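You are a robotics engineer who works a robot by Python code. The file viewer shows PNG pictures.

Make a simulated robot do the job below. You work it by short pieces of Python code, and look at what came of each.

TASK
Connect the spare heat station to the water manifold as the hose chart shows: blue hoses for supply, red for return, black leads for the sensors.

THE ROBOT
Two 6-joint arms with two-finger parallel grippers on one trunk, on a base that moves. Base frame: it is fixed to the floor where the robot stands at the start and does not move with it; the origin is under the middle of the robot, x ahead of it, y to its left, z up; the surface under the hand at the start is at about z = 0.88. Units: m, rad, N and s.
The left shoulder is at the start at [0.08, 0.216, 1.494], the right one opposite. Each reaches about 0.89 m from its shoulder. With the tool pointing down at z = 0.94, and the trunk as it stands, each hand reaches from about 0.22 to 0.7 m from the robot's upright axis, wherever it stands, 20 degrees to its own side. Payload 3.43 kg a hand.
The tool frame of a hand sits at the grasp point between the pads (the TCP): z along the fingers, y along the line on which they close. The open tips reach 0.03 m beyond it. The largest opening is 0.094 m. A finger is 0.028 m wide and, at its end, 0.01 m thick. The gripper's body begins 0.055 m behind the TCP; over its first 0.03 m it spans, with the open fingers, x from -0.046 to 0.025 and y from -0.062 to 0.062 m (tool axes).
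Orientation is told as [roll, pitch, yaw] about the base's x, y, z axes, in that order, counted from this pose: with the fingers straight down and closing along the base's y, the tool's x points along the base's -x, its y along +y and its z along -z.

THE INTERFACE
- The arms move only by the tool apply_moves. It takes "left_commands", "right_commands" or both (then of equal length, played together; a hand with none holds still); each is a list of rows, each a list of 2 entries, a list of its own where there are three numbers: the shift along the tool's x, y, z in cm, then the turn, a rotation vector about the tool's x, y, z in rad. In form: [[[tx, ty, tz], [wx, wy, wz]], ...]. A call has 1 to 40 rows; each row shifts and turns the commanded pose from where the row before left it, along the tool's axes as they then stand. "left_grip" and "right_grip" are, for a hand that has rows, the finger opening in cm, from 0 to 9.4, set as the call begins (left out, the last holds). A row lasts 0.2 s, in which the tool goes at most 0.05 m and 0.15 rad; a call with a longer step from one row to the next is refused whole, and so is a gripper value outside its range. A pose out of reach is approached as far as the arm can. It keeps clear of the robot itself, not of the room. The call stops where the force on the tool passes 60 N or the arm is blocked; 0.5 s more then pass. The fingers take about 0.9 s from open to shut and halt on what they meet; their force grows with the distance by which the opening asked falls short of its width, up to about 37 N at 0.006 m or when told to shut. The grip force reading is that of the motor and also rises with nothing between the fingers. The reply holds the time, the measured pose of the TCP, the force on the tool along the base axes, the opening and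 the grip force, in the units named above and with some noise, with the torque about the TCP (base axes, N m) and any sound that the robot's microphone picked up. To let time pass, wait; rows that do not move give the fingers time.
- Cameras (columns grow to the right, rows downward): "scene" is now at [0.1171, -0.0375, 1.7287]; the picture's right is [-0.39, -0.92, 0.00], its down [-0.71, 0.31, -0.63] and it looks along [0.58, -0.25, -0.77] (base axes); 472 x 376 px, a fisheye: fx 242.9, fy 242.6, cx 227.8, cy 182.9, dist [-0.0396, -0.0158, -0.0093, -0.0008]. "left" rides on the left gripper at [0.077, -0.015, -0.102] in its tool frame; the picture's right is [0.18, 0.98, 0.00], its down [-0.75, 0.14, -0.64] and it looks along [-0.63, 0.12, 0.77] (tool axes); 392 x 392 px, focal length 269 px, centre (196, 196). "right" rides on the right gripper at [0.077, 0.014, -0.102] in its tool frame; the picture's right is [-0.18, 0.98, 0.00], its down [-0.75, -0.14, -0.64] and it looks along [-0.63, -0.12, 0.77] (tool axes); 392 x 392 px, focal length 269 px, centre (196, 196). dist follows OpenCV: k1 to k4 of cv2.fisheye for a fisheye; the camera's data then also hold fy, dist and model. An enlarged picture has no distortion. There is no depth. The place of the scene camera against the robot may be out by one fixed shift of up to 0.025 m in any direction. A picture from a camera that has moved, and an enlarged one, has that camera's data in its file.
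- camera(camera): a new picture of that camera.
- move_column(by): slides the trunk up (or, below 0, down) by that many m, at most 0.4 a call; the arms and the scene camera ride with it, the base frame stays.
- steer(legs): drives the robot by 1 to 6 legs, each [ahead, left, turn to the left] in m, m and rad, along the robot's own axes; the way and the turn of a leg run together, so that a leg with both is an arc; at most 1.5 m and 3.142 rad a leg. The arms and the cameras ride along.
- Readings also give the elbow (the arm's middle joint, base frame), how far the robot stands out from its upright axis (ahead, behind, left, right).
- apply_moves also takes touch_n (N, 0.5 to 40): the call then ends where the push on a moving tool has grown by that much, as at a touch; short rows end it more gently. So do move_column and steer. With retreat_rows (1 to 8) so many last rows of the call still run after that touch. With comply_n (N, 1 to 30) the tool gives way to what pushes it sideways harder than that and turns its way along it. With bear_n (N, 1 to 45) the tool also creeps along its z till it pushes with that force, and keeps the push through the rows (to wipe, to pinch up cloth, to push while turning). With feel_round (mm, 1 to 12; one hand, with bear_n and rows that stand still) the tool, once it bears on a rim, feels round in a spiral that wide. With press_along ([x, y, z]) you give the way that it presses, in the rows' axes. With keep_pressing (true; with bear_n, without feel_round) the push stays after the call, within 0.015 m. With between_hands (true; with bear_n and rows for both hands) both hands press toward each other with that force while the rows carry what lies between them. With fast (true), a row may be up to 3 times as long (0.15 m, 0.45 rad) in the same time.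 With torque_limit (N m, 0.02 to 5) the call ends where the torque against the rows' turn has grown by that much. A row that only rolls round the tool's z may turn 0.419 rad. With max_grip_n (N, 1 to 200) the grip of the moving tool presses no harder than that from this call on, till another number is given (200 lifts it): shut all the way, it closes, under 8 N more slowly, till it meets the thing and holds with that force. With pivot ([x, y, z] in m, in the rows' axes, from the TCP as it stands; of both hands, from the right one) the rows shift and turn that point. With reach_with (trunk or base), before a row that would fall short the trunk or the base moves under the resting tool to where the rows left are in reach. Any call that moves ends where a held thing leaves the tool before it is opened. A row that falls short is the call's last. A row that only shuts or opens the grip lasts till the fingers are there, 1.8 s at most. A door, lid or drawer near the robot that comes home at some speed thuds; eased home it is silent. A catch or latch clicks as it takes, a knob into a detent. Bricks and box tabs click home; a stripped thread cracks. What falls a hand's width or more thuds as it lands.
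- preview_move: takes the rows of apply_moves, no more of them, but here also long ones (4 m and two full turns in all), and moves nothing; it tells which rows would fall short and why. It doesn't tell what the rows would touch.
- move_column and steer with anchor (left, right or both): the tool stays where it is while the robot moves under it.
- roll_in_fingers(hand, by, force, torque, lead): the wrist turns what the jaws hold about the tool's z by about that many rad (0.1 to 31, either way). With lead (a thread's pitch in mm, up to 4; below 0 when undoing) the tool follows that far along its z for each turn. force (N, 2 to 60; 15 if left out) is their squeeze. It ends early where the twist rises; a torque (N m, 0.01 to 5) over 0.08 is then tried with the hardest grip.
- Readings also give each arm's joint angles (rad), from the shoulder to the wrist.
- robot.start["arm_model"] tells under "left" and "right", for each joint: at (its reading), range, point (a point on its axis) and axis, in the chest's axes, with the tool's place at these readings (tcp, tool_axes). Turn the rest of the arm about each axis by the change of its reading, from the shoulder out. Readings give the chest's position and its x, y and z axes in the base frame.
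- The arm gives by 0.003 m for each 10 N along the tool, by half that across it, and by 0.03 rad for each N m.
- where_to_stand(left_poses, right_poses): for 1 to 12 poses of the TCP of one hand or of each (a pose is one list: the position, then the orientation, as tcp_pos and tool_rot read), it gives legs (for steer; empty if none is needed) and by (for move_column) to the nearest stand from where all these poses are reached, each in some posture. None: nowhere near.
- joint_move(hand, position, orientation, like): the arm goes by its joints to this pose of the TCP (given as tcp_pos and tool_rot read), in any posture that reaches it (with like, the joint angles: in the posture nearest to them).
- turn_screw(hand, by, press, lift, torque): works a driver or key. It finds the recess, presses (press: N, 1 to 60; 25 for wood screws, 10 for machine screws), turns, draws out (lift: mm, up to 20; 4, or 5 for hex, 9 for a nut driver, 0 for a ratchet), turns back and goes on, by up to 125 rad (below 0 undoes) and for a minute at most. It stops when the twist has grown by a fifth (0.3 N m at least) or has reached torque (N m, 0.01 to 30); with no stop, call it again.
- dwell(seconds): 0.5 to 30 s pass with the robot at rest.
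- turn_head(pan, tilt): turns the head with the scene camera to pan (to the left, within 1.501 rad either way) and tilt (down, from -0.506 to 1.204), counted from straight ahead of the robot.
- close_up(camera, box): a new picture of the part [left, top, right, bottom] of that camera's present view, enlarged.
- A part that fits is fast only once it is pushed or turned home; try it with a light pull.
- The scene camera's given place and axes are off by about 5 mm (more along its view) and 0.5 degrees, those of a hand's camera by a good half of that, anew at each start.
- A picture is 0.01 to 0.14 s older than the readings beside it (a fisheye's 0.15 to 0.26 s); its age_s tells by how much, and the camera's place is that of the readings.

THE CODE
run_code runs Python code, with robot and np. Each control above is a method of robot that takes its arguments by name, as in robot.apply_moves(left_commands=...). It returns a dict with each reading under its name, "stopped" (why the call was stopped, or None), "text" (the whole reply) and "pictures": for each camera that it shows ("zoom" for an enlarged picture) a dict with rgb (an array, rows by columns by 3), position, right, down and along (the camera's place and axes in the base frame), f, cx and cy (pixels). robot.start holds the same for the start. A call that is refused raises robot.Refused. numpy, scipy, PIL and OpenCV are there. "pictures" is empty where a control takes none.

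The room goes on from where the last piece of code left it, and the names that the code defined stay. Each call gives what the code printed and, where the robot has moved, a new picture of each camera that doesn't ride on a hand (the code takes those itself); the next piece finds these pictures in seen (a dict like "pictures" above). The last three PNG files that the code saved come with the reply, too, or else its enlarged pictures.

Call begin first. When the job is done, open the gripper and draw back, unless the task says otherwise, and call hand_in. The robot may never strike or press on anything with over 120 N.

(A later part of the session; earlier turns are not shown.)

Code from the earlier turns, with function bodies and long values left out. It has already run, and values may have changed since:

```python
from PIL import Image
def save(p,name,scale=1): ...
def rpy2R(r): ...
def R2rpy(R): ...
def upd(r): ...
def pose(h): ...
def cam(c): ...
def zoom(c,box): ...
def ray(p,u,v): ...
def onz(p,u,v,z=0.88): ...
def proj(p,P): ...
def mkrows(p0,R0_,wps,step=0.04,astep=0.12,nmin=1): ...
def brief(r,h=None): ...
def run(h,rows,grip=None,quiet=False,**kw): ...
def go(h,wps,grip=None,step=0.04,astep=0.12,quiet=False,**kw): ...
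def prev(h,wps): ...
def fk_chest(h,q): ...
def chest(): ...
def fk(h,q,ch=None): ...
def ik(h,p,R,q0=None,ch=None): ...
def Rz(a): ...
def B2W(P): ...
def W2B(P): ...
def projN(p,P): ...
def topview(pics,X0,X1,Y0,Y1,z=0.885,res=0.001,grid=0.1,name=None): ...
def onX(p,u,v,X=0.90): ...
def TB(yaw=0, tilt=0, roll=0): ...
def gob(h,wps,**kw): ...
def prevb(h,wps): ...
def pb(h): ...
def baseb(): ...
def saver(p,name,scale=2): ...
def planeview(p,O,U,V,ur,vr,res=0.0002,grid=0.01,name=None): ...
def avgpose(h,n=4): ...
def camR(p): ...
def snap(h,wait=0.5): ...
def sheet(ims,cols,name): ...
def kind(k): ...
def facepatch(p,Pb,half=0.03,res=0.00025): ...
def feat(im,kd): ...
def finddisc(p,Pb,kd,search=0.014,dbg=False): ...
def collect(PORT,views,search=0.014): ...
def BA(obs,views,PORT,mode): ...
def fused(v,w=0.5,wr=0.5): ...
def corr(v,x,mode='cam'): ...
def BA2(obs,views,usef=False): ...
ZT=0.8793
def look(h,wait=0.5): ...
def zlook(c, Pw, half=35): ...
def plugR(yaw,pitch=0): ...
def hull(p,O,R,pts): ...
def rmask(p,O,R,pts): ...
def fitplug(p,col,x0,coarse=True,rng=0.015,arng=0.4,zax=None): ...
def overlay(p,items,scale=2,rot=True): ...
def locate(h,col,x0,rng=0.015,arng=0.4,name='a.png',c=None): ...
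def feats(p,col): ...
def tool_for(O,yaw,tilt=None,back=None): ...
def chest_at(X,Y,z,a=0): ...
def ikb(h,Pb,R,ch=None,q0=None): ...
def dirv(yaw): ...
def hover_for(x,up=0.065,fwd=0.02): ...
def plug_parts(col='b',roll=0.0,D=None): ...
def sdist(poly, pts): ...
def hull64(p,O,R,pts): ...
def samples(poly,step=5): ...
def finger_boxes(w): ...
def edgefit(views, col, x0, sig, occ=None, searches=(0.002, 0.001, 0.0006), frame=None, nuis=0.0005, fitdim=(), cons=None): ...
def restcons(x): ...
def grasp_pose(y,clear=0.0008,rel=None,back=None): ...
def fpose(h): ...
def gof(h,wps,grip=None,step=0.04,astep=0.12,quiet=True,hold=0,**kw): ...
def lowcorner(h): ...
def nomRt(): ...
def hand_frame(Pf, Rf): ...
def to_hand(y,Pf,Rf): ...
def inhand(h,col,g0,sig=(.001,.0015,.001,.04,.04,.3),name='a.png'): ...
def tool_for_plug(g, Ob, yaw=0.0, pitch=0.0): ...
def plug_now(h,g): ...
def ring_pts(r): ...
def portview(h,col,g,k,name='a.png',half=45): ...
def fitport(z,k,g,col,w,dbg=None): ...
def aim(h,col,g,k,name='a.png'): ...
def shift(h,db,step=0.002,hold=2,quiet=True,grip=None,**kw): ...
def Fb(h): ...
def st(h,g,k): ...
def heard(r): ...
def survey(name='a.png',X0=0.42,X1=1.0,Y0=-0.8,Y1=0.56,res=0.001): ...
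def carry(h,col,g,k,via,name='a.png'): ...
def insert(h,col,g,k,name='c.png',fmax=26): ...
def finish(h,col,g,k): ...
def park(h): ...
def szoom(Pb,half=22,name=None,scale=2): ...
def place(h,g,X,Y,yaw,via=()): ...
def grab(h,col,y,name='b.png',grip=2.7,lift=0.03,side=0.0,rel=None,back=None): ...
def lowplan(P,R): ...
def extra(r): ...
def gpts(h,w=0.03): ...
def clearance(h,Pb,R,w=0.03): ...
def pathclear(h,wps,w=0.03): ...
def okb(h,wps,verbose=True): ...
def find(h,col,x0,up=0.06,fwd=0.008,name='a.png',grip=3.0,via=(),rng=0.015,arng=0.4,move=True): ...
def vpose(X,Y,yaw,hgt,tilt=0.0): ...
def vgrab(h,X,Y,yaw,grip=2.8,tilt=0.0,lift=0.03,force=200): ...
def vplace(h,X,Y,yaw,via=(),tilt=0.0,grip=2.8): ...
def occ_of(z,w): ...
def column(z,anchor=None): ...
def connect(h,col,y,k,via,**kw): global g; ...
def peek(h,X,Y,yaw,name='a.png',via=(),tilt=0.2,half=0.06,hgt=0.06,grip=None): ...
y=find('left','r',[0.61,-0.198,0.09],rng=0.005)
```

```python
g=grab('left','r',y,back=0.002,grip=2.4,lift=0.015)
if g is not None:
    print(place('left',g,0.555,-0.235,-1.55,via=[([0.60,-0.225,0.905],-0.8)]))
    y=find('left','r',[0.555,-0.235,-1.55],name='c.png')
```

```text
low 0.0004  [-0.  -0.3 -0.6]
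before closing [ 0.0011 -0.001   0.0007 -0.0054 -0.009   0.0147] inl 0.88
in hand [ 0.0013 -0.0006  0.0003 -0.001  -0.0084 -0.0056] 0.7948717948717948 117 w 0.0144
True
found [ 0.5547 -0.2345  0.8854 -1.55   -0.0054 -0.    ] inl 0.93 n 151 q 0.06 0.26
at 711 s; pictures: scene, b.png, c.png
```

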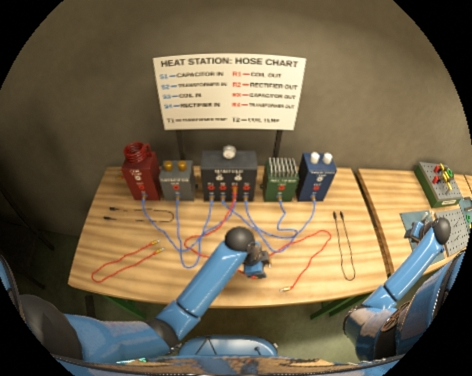

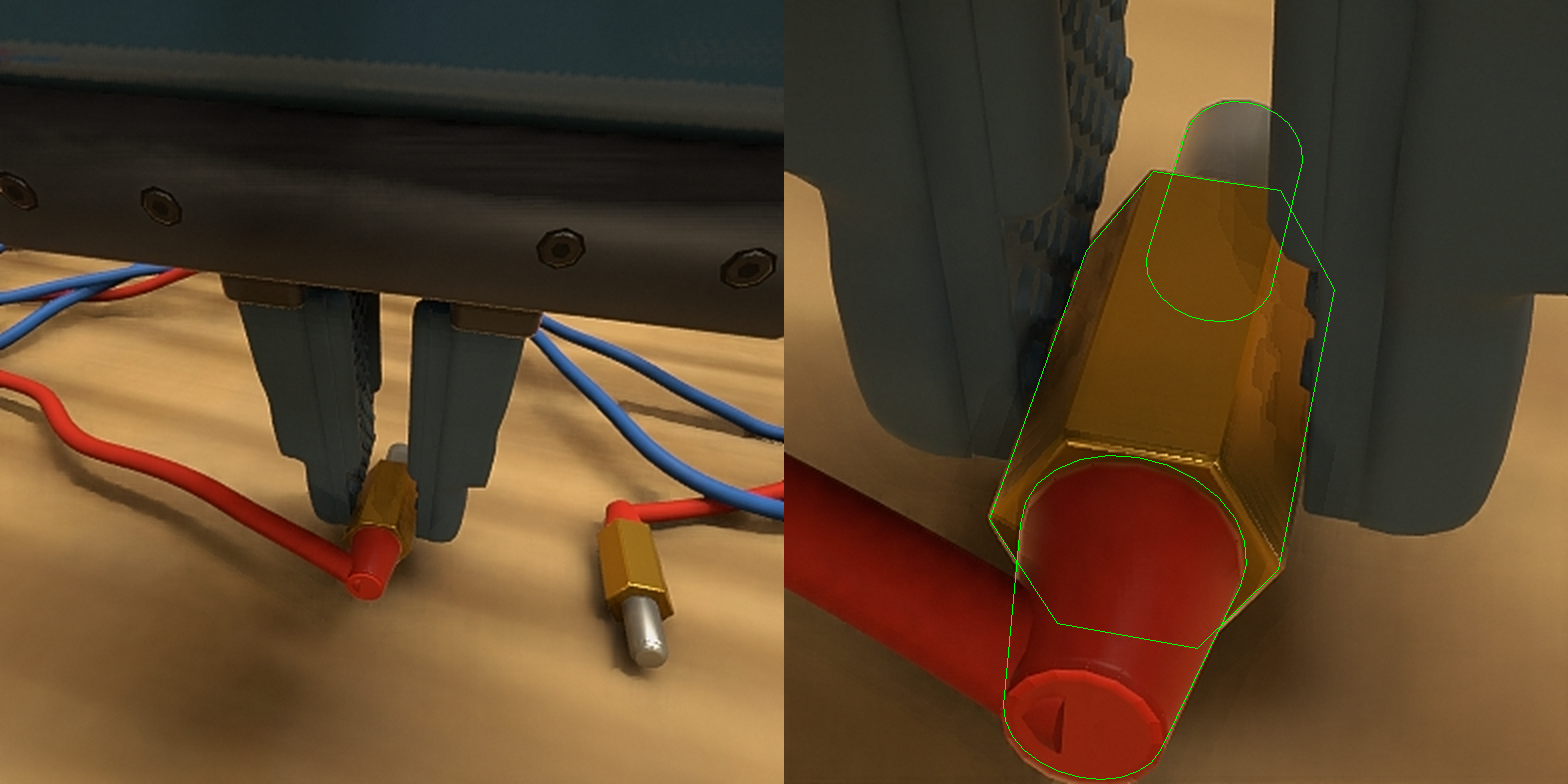

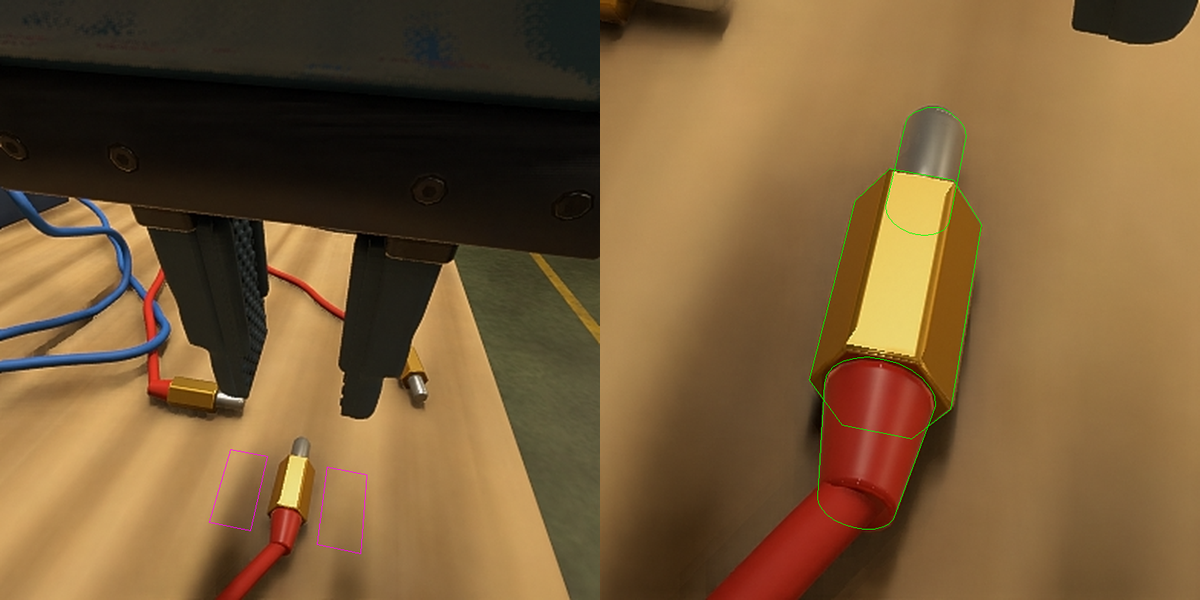

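```python
g=grab('left','r',y)
if g is not None:
    w=[tool_for_plug(g,*v) for v in [([0.55,-0.16,0.98],-1.0,0.15),([0.55,0.0,1.04],-0.2,0.3),([0.59,0.13,1.03],0.3,0.25),([0.72,0.13,1.0],0.15,0.1)]]
    if okb('left',w):
        r=gof('left',w,step=0.02,astep=0.08,hold=2); print(r['stopped'],Fb('left'))
        column(1.42,'left')
        w=[tool_for_plug(g,[0.81,0.095,0.99],0,0)]
        if okb('left',w): r=gof('left',w,step=0.005,touch_n=4); print(r['stopped'],Fb('left'))
        c=look('left'); saver(c,'a.png'); szoom([0.72,0.0,0.9],50,'c.png')
```

```text
low 0.0012  [-0.9 -0.1 -0.1]
before closing [ 0.0161 -0.0007  0.0006 -0.0021 -0.0022 -0.0035] inl 0.90
in hand [ 0.0153 -0.0007  0.001  -0.0036  0.0003 -0.0038] 0.8571428571428571 63 w 0.0144
None [-0.1049 -1.0719 -0.5   ]
chest 1.4208
None [ 0.5639 -0.1484  0.2   ]
at 733 s; pictures: scene, b.png, a.png, c.png
```

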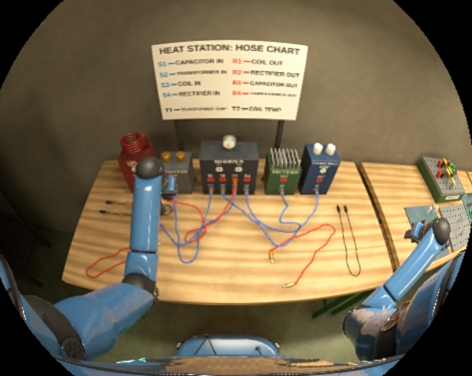

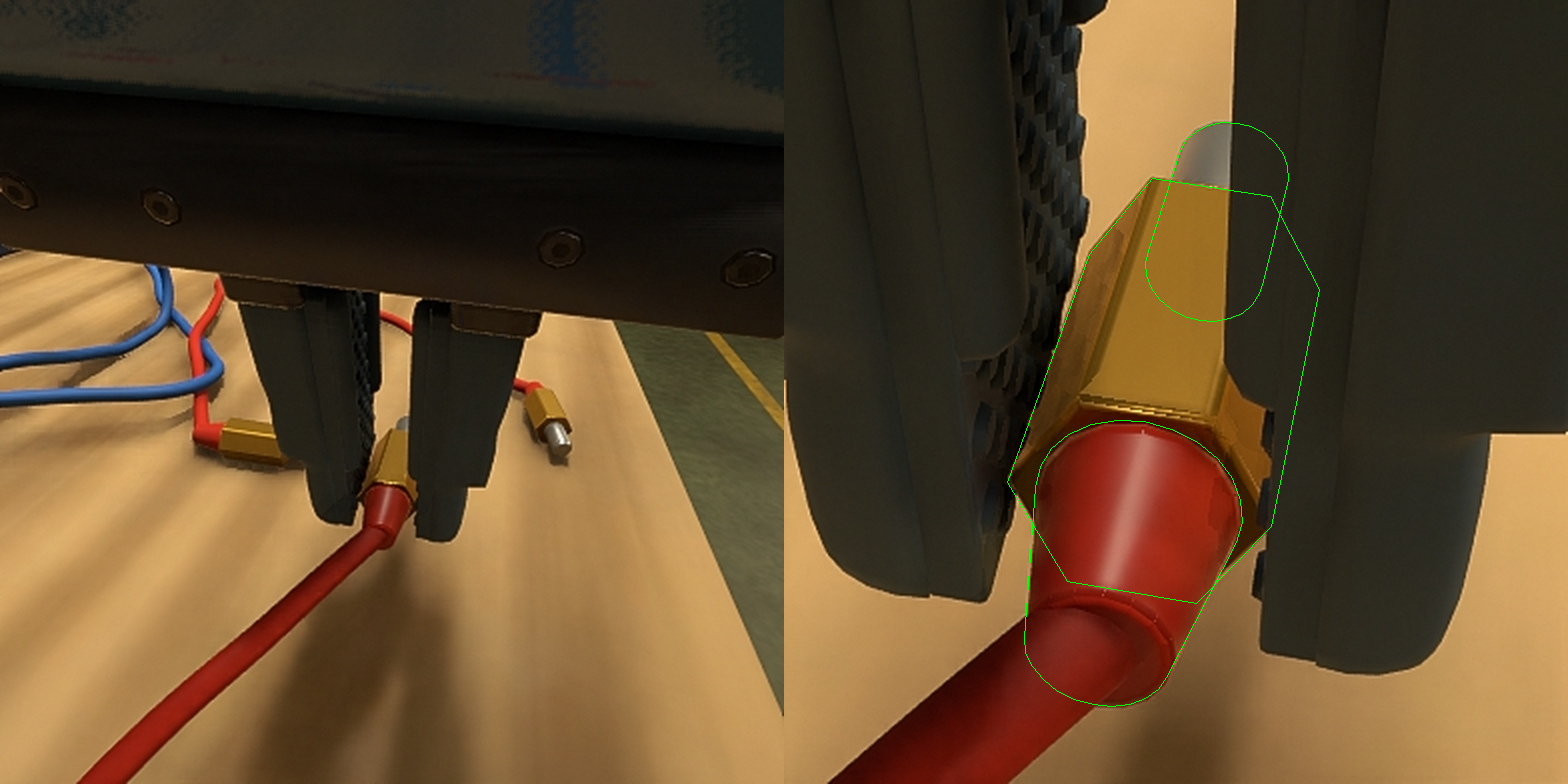

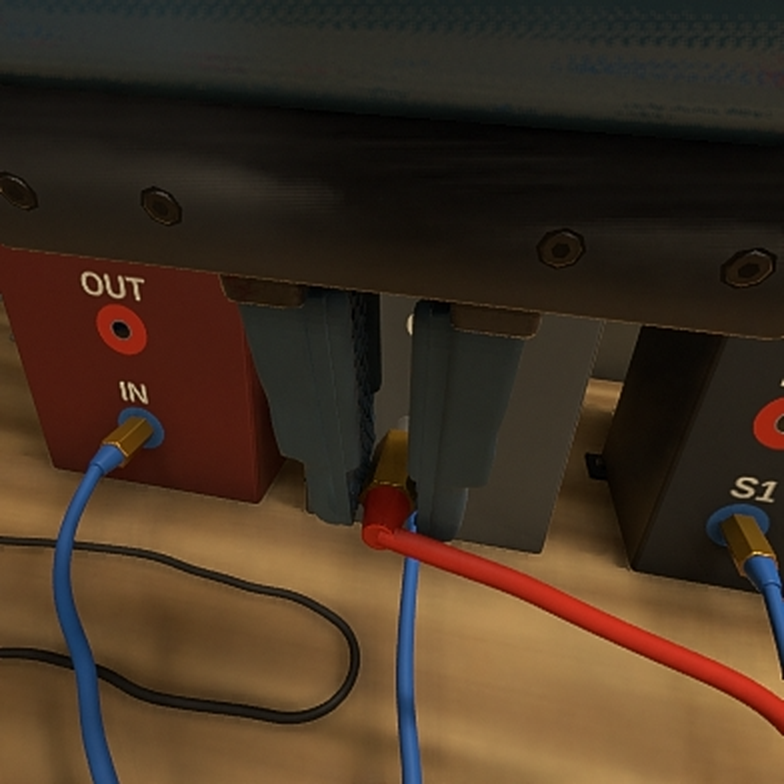

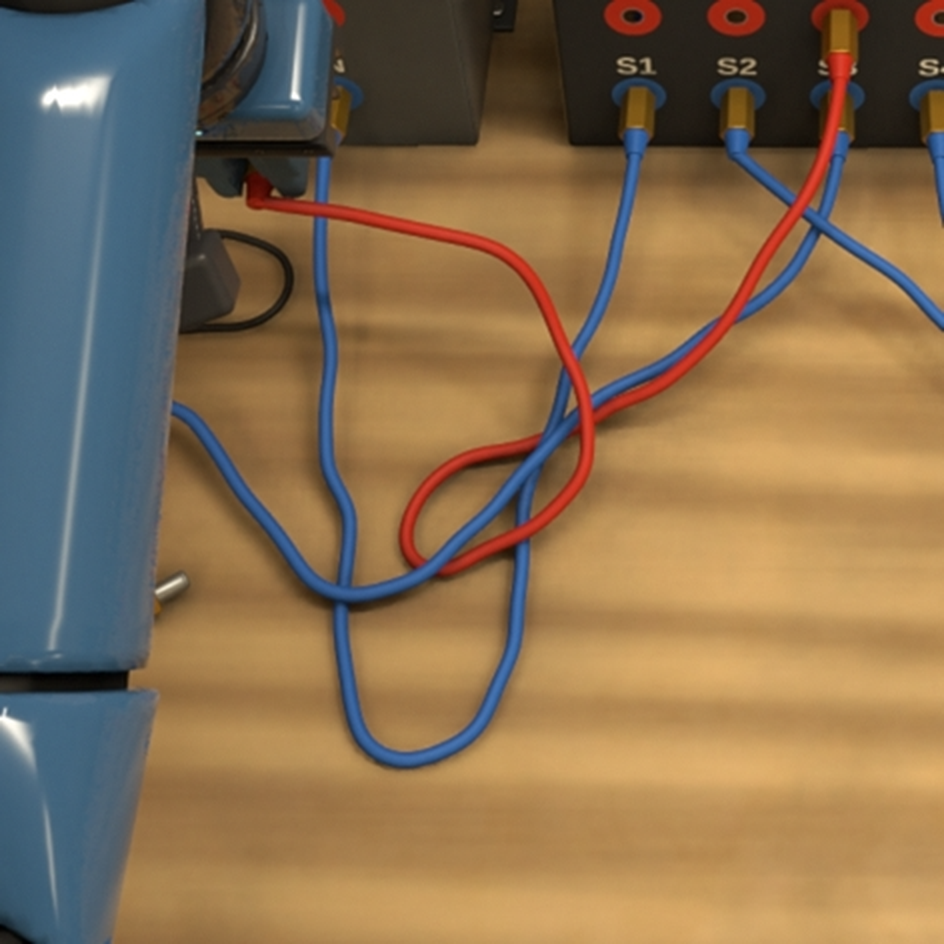

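```python
if carry('left','r',g,'cap_out',[]) is not None:
    ok=insert('left','r',g,'cap_out'); print(ok)
    if ok:
        gof('left',[([0.79,0.13,1.10],TB(0,0.6))]); park('left'); survey('a.png',Y0=-0.45,res=0.0008)
```

```text
carried; F [-0.8  0.8 -0.2] w 0.0144 None
g [ 0.0152 -0.0006  0.0009 -0.0148  0.0048 -0.0006] inl 0.82 | port off [0.     0.0007 0.    ] q 0.94 vis 0.29 | port-tip [ 0.0153  0.0009 -0.0005] yaw -0.016 pitch 0.003
g [ 0.0153 -0.0005  0.001  -0.0217 -0.0006  0.0225] inl 0.83 | port off [ 0.     -0.0001  0.0002] q 0.96 vis 0.23 | port-tip [0.0078 0.0007 0.0005] yaw -0.023 pitch -0.002
   >> heard: snap
-16.1:-0(-0,-1) -13.2:1(-0,-0) -12.1:0(-1,-0) -9.6:3(-2,-1) -8.9:5(-1,-2) -6.7:3(-1,-2) -5.4:6(-3,-1) -5.0:8(-2,-2) -5.0:12(-2,-2) -4.2:14(-2,-1) 0.6:11(-0,-2)
  O-port [ 0.6358  0.5897 -0.4811] yaw -0.026 pitch -0.018 F [-11.2  -0.4  -1.8] M [0.02 0.3  0.01] w 0.0144
  O-port [0.283  0.3267 0.2406] yaw -0.025 pitch 0.001 F [ 5.2 -2.  -2. ] M [-0.04 -0.04 -0.07] w 0.0144
pull test HELD
True
at 757 s; pictures: scene, c.png, a.png
```

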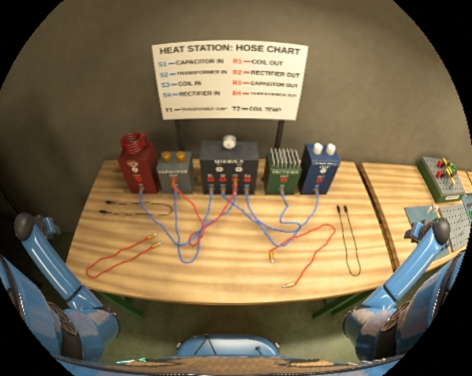

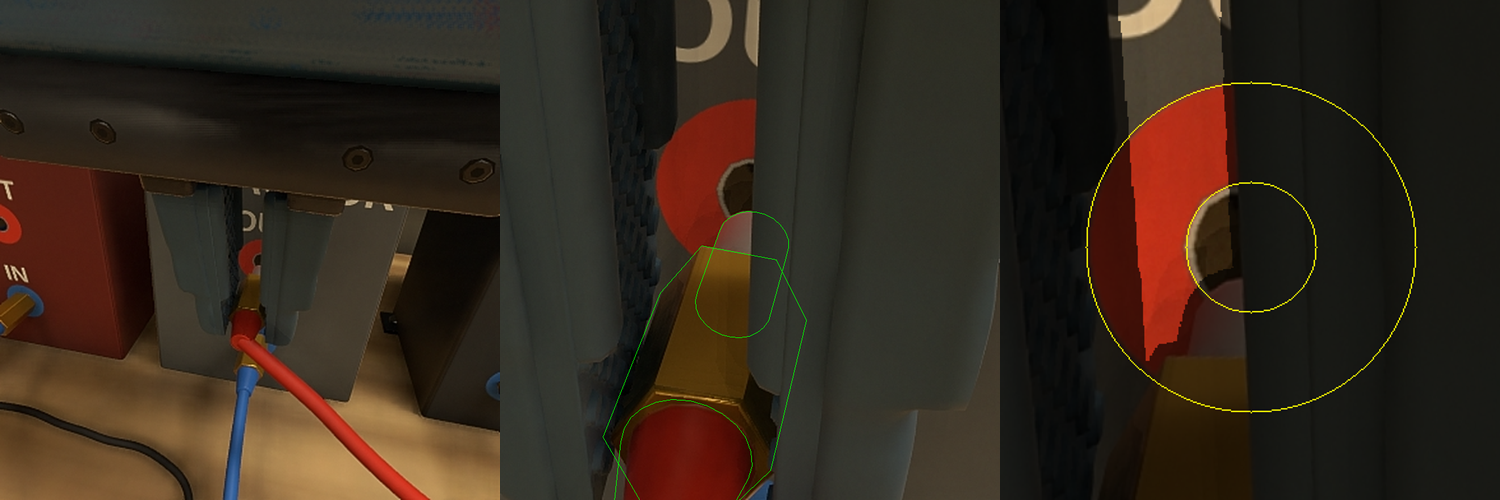

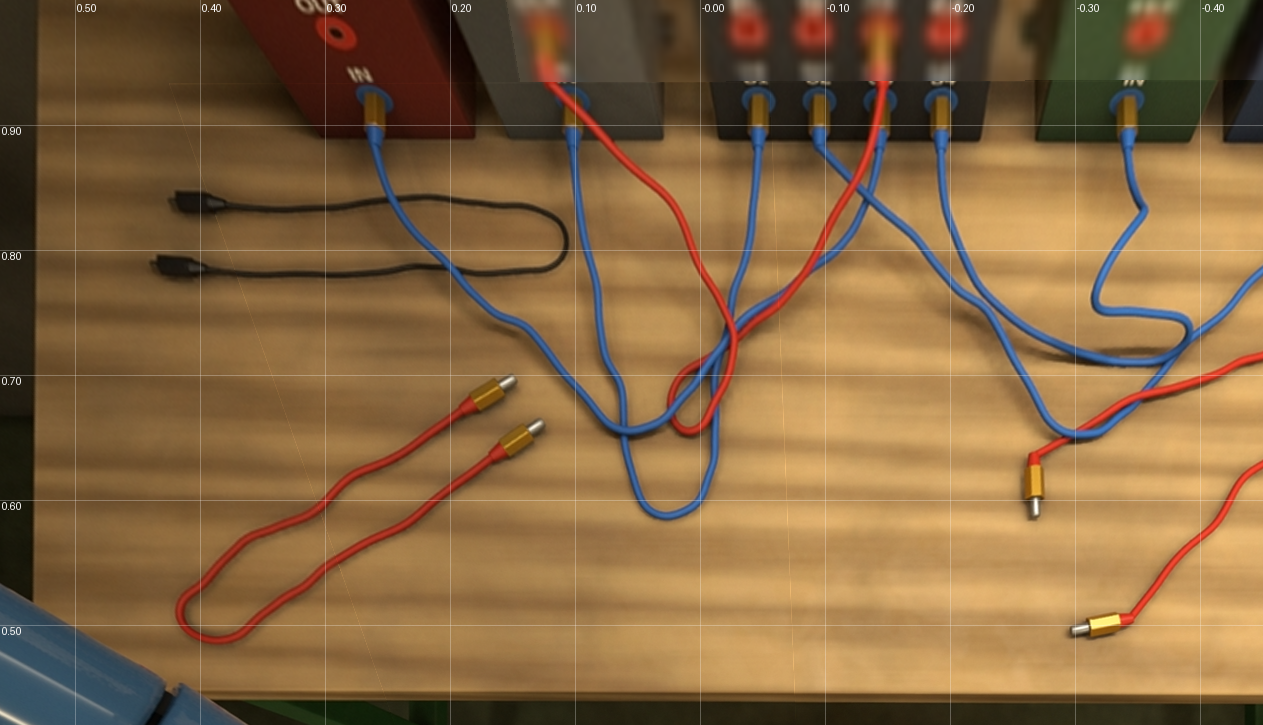

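```python
y=find('left','r',[0.657,0.135,-0.92],via=[([0.60,0.25,1.02],TB(-0.5,0.5))])
g=grab('left','r',y) if y is not None else None
if g is not None and place('left',g,0.515,0.085,-1.55,via=[([0.59,0.11,0.92],-1.25)]):
    y=find('left','r',[0.694,0.160,-0.98],name='c.png')
```

```text
found [ 0.6553  0.1336  0.8858 -0.9692  0.0002 -0.    ] inl 0.95 n 153 q 0.64 0.82
low 0.0008  [-0.   0.1  0.2]
before closing [ 0.0156  0.0003  0.0004  0.0009 -0.0062  0.0031] inl 0.93
in hand [ 0.0156 -0.0007 -0.     -0.012   0.0071 -0.0169] 0.8571428571428571 63 w 0.0145
   >> left hand out of reach, approached as far as the arm can: row 3 (row 3: joint 5 at its end (1 is at the should
found [ 0.6907  0.1562  0.8856 -1.0169 -0.0026 -0.    ] inl 0.93 n 149 q 0.64 0.80
at 776 s; pictures: scene, a.png, b.png, c.png
```

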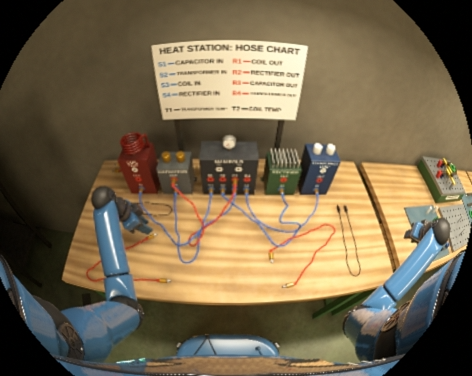

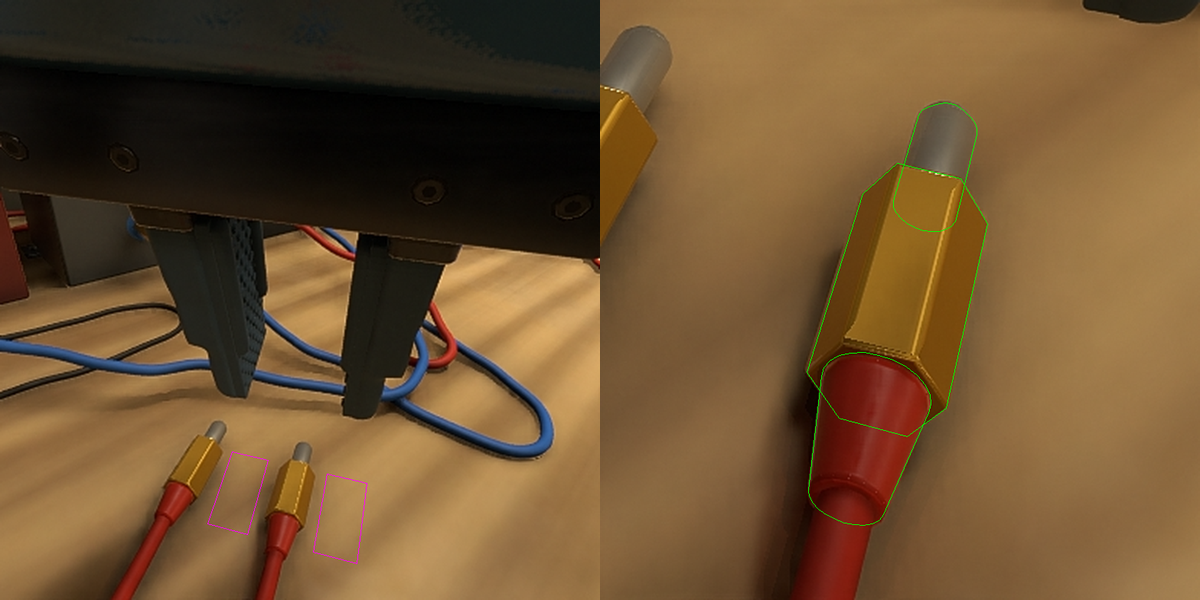

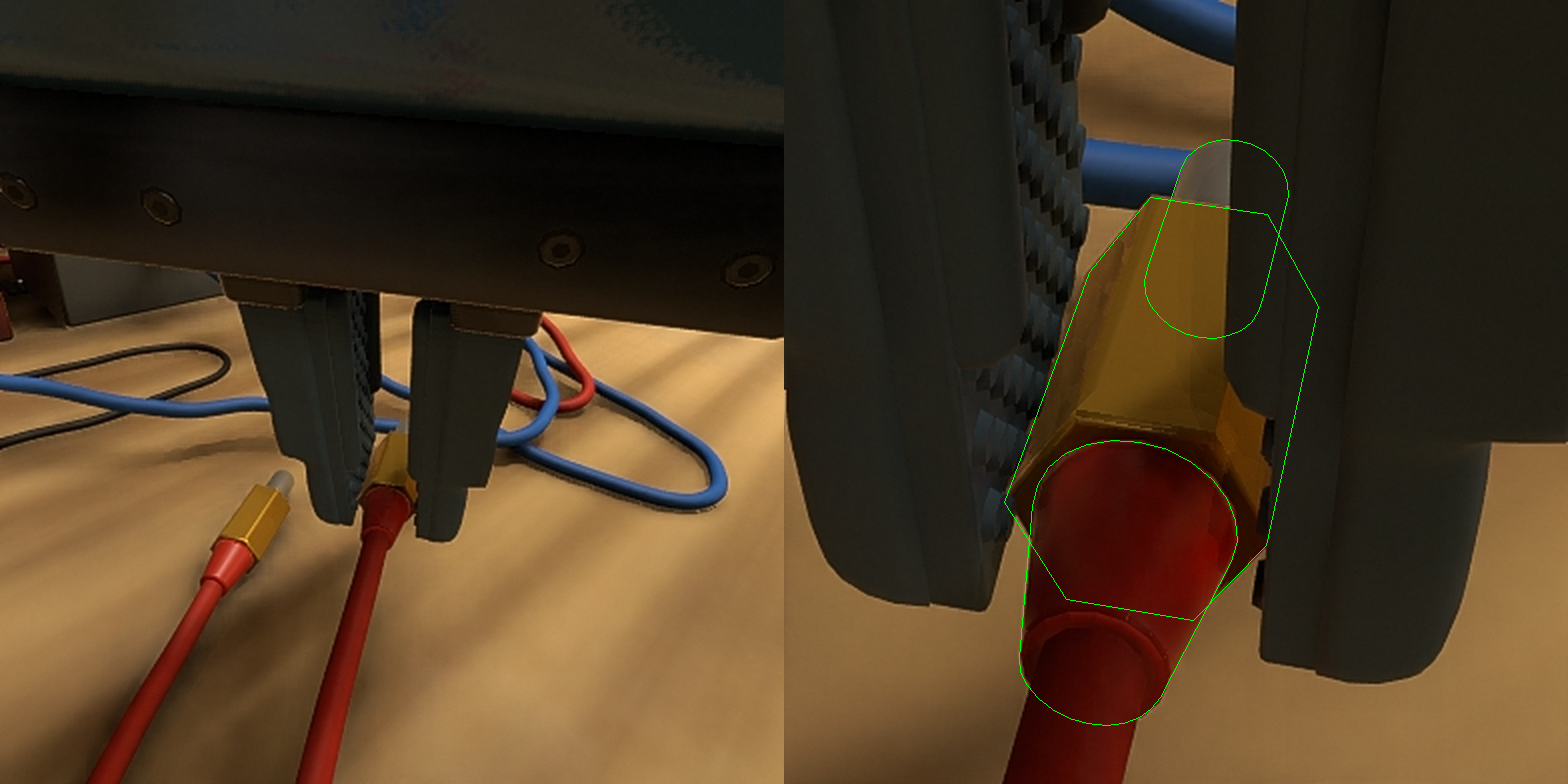

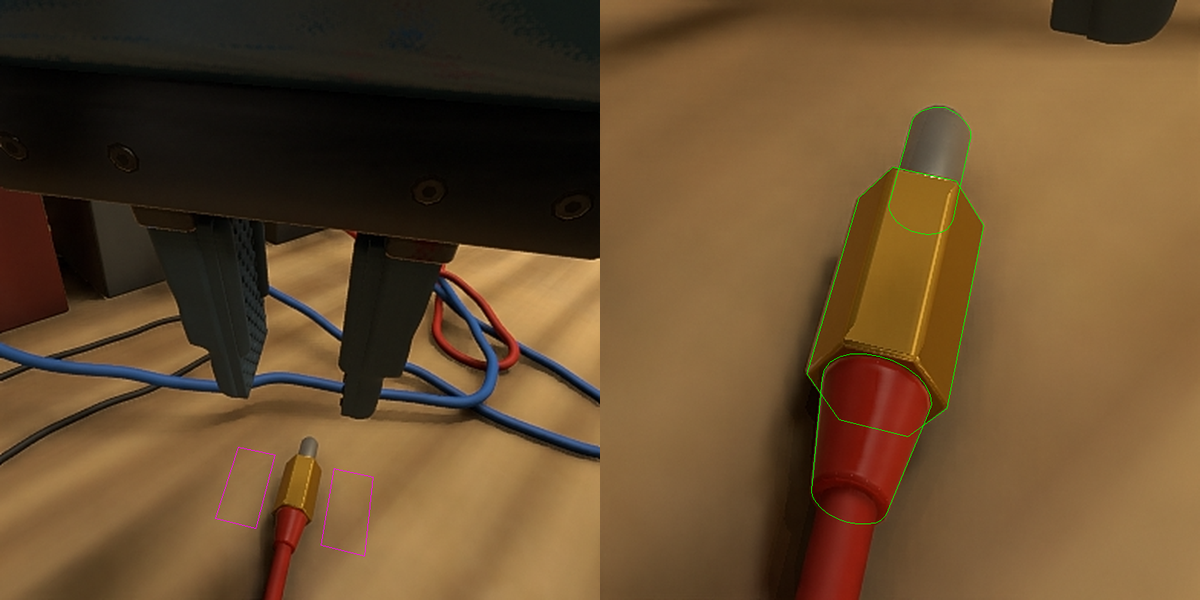

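```python
if connect('left','r',y,'coil_out',[([0.72,0.19,0.97],-0.5),([0.78,0.235,0.99],-0.1)]):
    park('left'); survey('a.png',Y0=-0.45,res=0.0008)
```

```text
low 0.0017  [ 0.4 -0.8  0.3]
before closing [ 0.0157 -0.0012  0.      0.0031 -0.0048  0.0095] inl 0.92
in hand [ 0.0161 -0.0005  0.      0.0009  0.0067 -0.028 ] 0.9538461538461539 65 w 0.0144
carried; F [-0.2  0.3  0.4] w 0.0144 None
g [ 0.0162 -0.0004  0.     -0.022  -0.0091 -0.0011] inl 0.85 | port off [ 0.     -0.0004  0.0001] q 0.94 vis 0.31 | port-tip [0.0157 0.0016 0.0008] yaw -0.031 pitch -0.015
g [ 0.0162 -0.0004  0.0001 -0.023  -0.0103  0.0199] inl 0.72 | port off [ 0.      0.0004 -0.0005] q 0.96 vis 0.21 | port-tip [ 0.009   0.0006 -0.0014] yaw -0.031 pitch -0.016
   >> heard: snap
-14.9:-0(1,-0) -12.0:-0(1,-1) -10.7:1(0,-2) -9.0:3(-0,-2) -7.6:4(0,-2) -6.1:3(1,-2) -4.6:6(-1,-2) -3.2:10(0,-2) -3.2:11(2,-1) -2.0:13(-1,-1) 2.2:11(0,-1)
  O-port [ 2.1575  0.8846 -0.8924] yaw -0.030 pitch -0.031 F [-11.5   0.1  -0.8] M [-0.01  0.28  0.01] w 0.0144
  O-port [ 1.9786  1.0651 -0.8671] yaw -0.033 pitch -0.013 F [ 3.5 -0.6 -2.4] M [ 0.05 -0.06 -0.03] w 0.0144
pull test HELD
coil_out True
at 808 s; pictures: scene, b.png, c.png, a.png
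```

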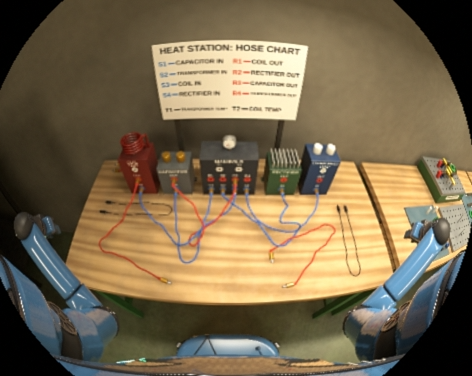

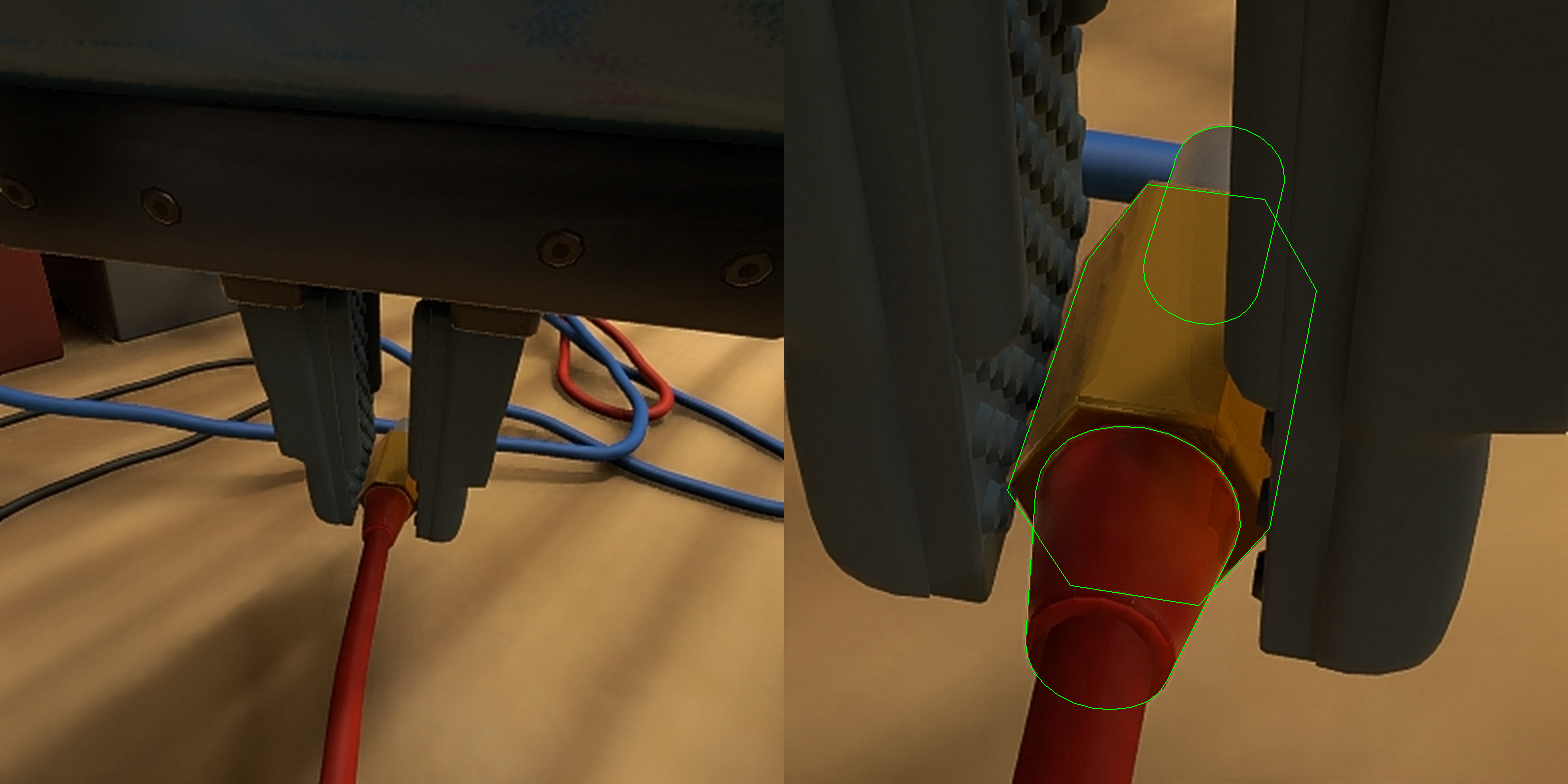

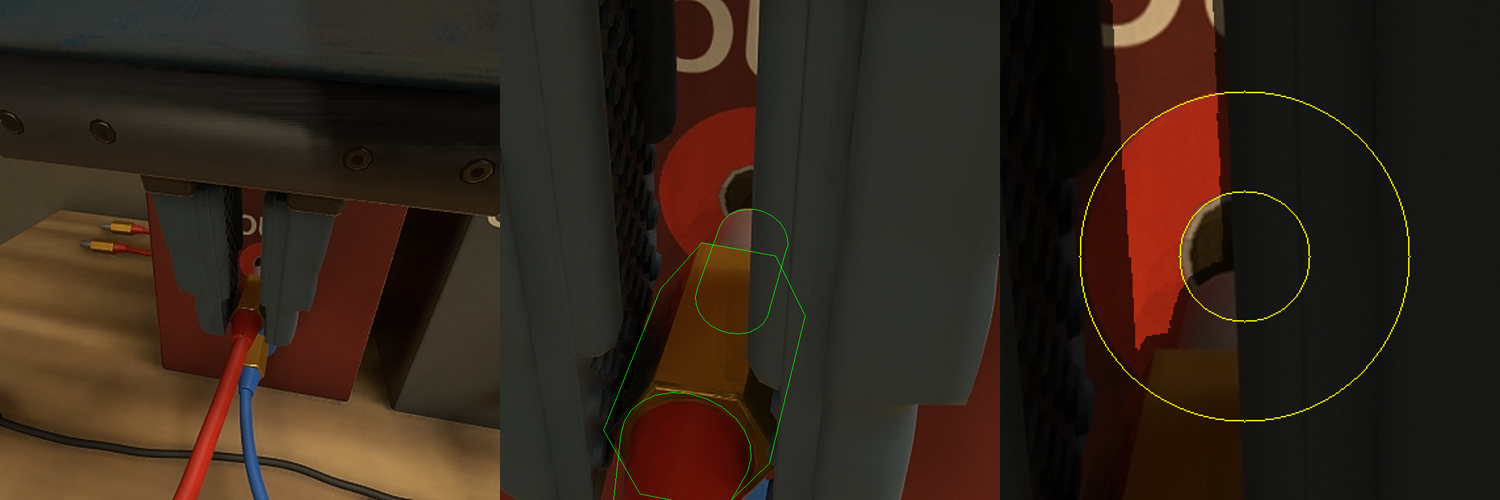

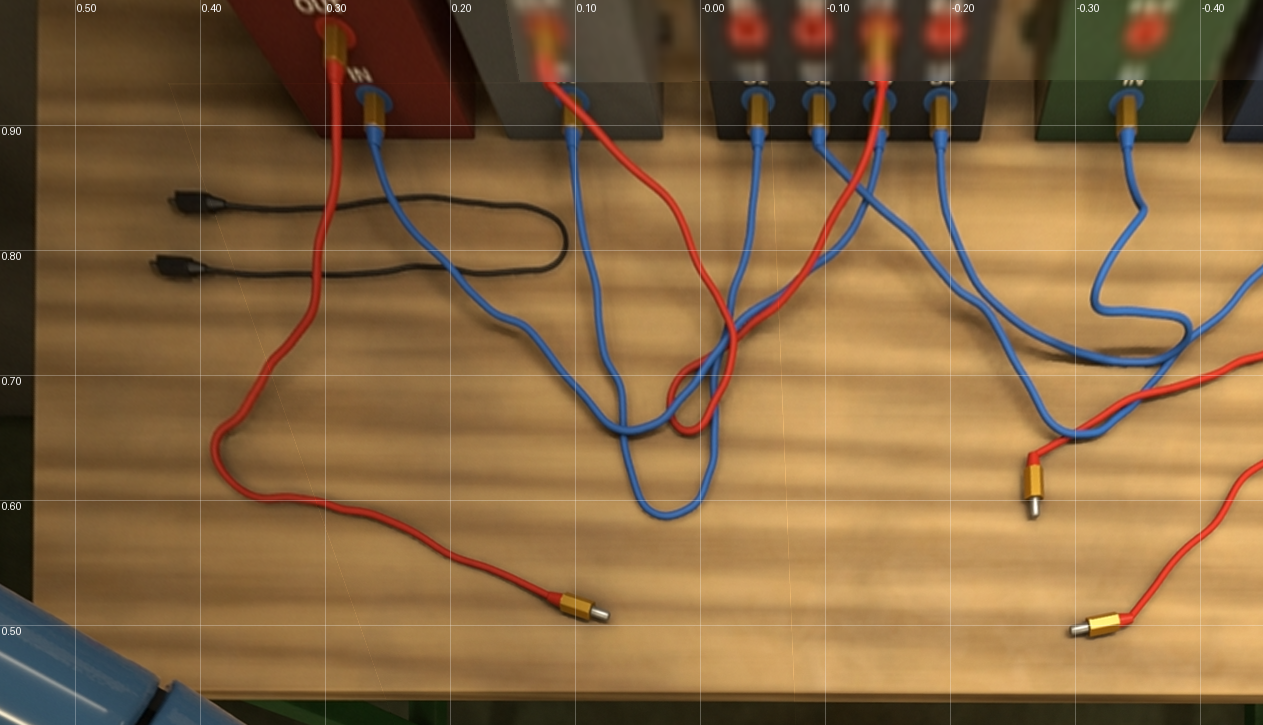

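```python
column(1.48)
y=find('left','r',[0.511,0.088,-1.92],via=[([0.58,0.25,1.02],TB(-0.6,0.5))],up=0.05)
g=grab('left','r',y) if y is not None else None
if g is not None:
    w=[tool_for_plug(g,*v) for v in [([0.58,0.03,0.97],-1.2,0.1),([0.68,-0.03,1.02],-0.6,0.1)]]
    if okb('left',w):
        gof('left',w,step=0.025,astep=0.1); column(1.42,'left')
        if carry('left','r',g,'R1',[([0.78,-0.05,1.005],-0.15)]) is not None:
            ok=insert('left','r',g,'R1'); print(ok)
            if ok: gof('left',[([0.79,-0.03,1.10],TB(0,0.6))]); park('left'); survey('a.png')
```

```text
chest 1.4784
found [ 0.512   0.0827  0.8855 -1.892  -0.      0.0022] inl 0.96 n 145 q 0.40 0.61
low 0.0004 touch [-0.5  0.9  0.4]
before closing [ 0.0152 -0.0013  0.0005  0.0056 -0.0069  0.005 ] inl 0.93
in hand [ 0.015  -0.0007  0.0003 -0.0005 -0.0037 -0.0123] 0.7846153846153846 65 w 0.0145
chest 1.4223
carried; F [ 0.1  0.  -1.2] w 0.0146 None
g [ 0.0149 -0.0007  0.0002 -0.0085  0.0145 -0.0015] inl 0.90 | port off [ 0.     -0.0001  0.0001] q 0.95 vis 0.32 | port-tip [0.0167 0.0007 0.0008] yaw -0.007 pitch 0.020
g [ 0.0149 -0.0007  0.0003 -0.0088  0.0173 -0.0027] inl 0.98 | port off [0.     0.0002 0.    ] q 0.97 vis 0.22 | port-tip [ 0.0083  0.0013 -0.0007] yaw -0.007 pitch 0.023
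   >> heard: snap
-15.3:0(-0,-1) -13.7:-0(0,-0) -11.5:-1(-1,-1) -9.8:2(0,-1) -8.6:3(1,-1) -7.2:6(1,-2) -5.1:4(1,-2) -4.8:8(1,-1) -4.3:12(1,-2) -3.1:13(-0,-1) 1.1:11(0,-1)
  O-port [ 1.0635  0.1447 -0.4   ] yaw -0.008 pitch 0.009 F [-10.8   0.2  -1.5] M [0.05 0.33 0.01] w 0.0145
  O-port [ 0.6568  0.3484 -0.346 ] yaw -0.007 pitch 0.027 F [ 5.4  0.  -1. ] M [-0.   -0.1  -0.06] w 0.0145
pull test HELD
True
at 853 s; pictures: scene, b.png, c.png, a.png
```

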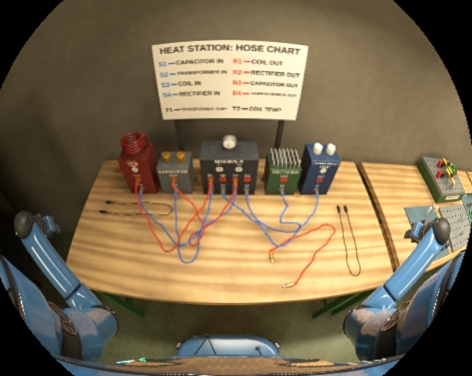

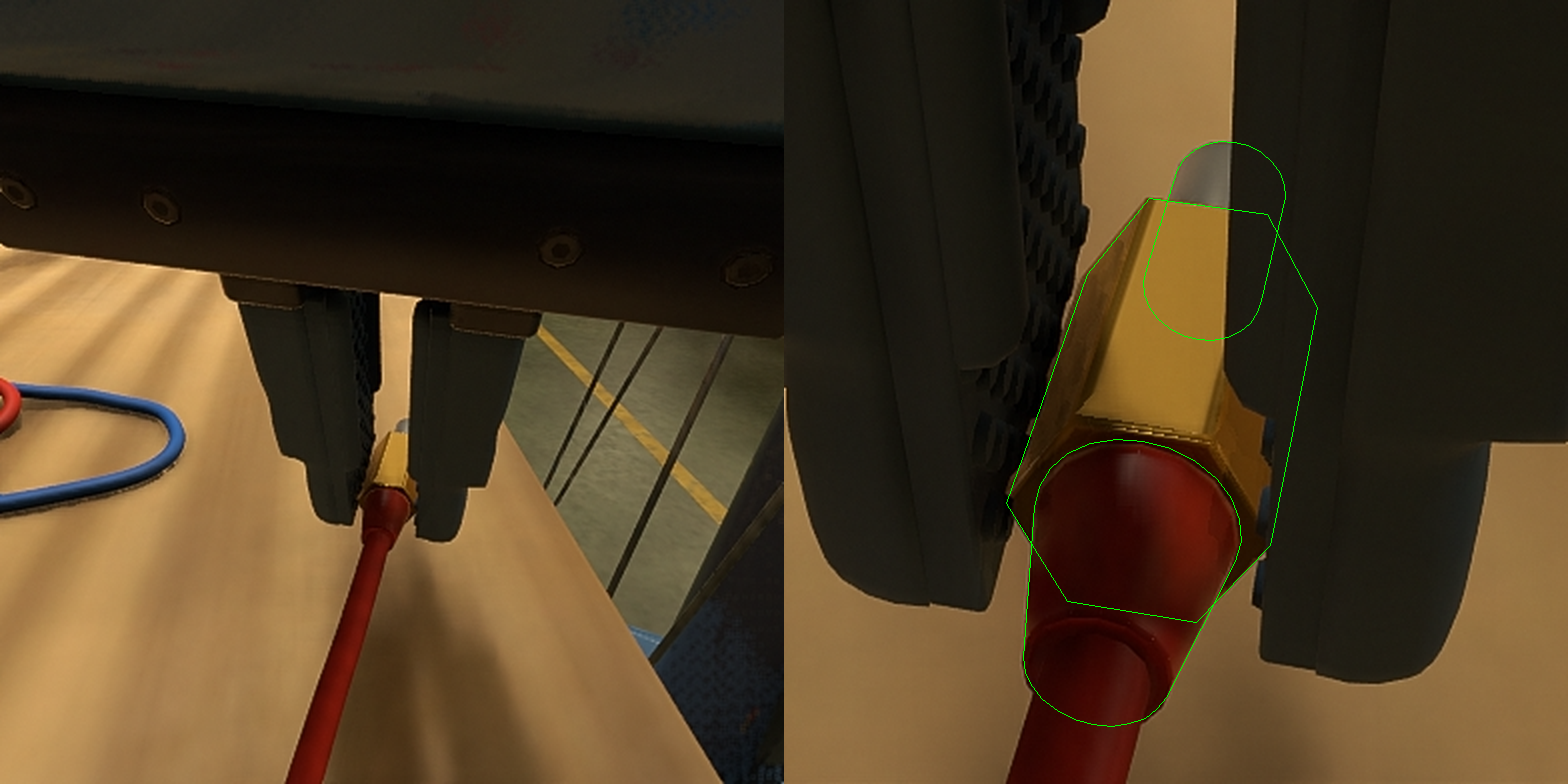

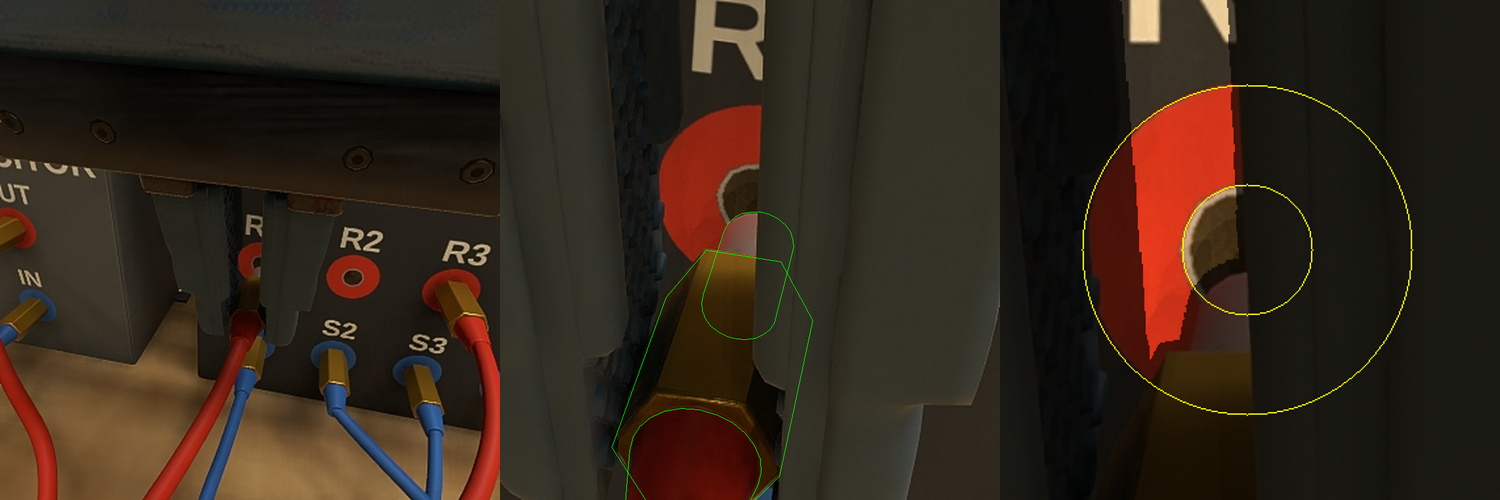

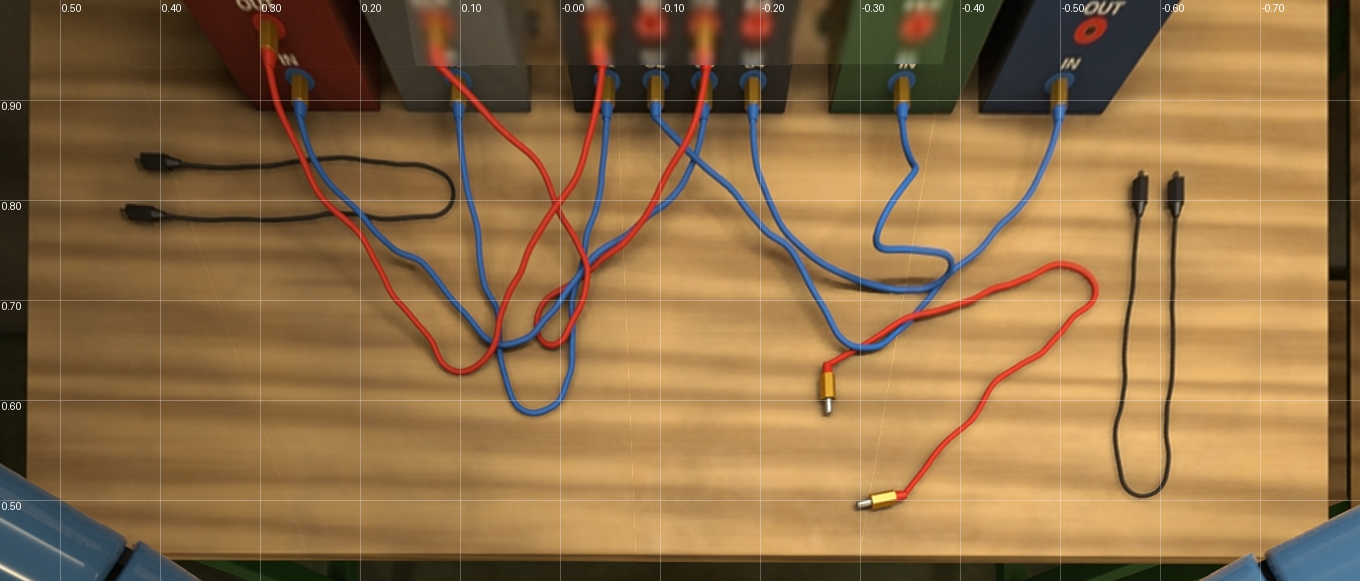

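```python
column(1.48)
c=peek('right',0.705,-0.42,1.95,via=[([0.62,-0.52,1.04],TB(0.6,0.45))],grip=6,half=0.07,hgt=0.075)
```

```text
chest 1.4784
at 860 s; pictures: scene, a.png
```

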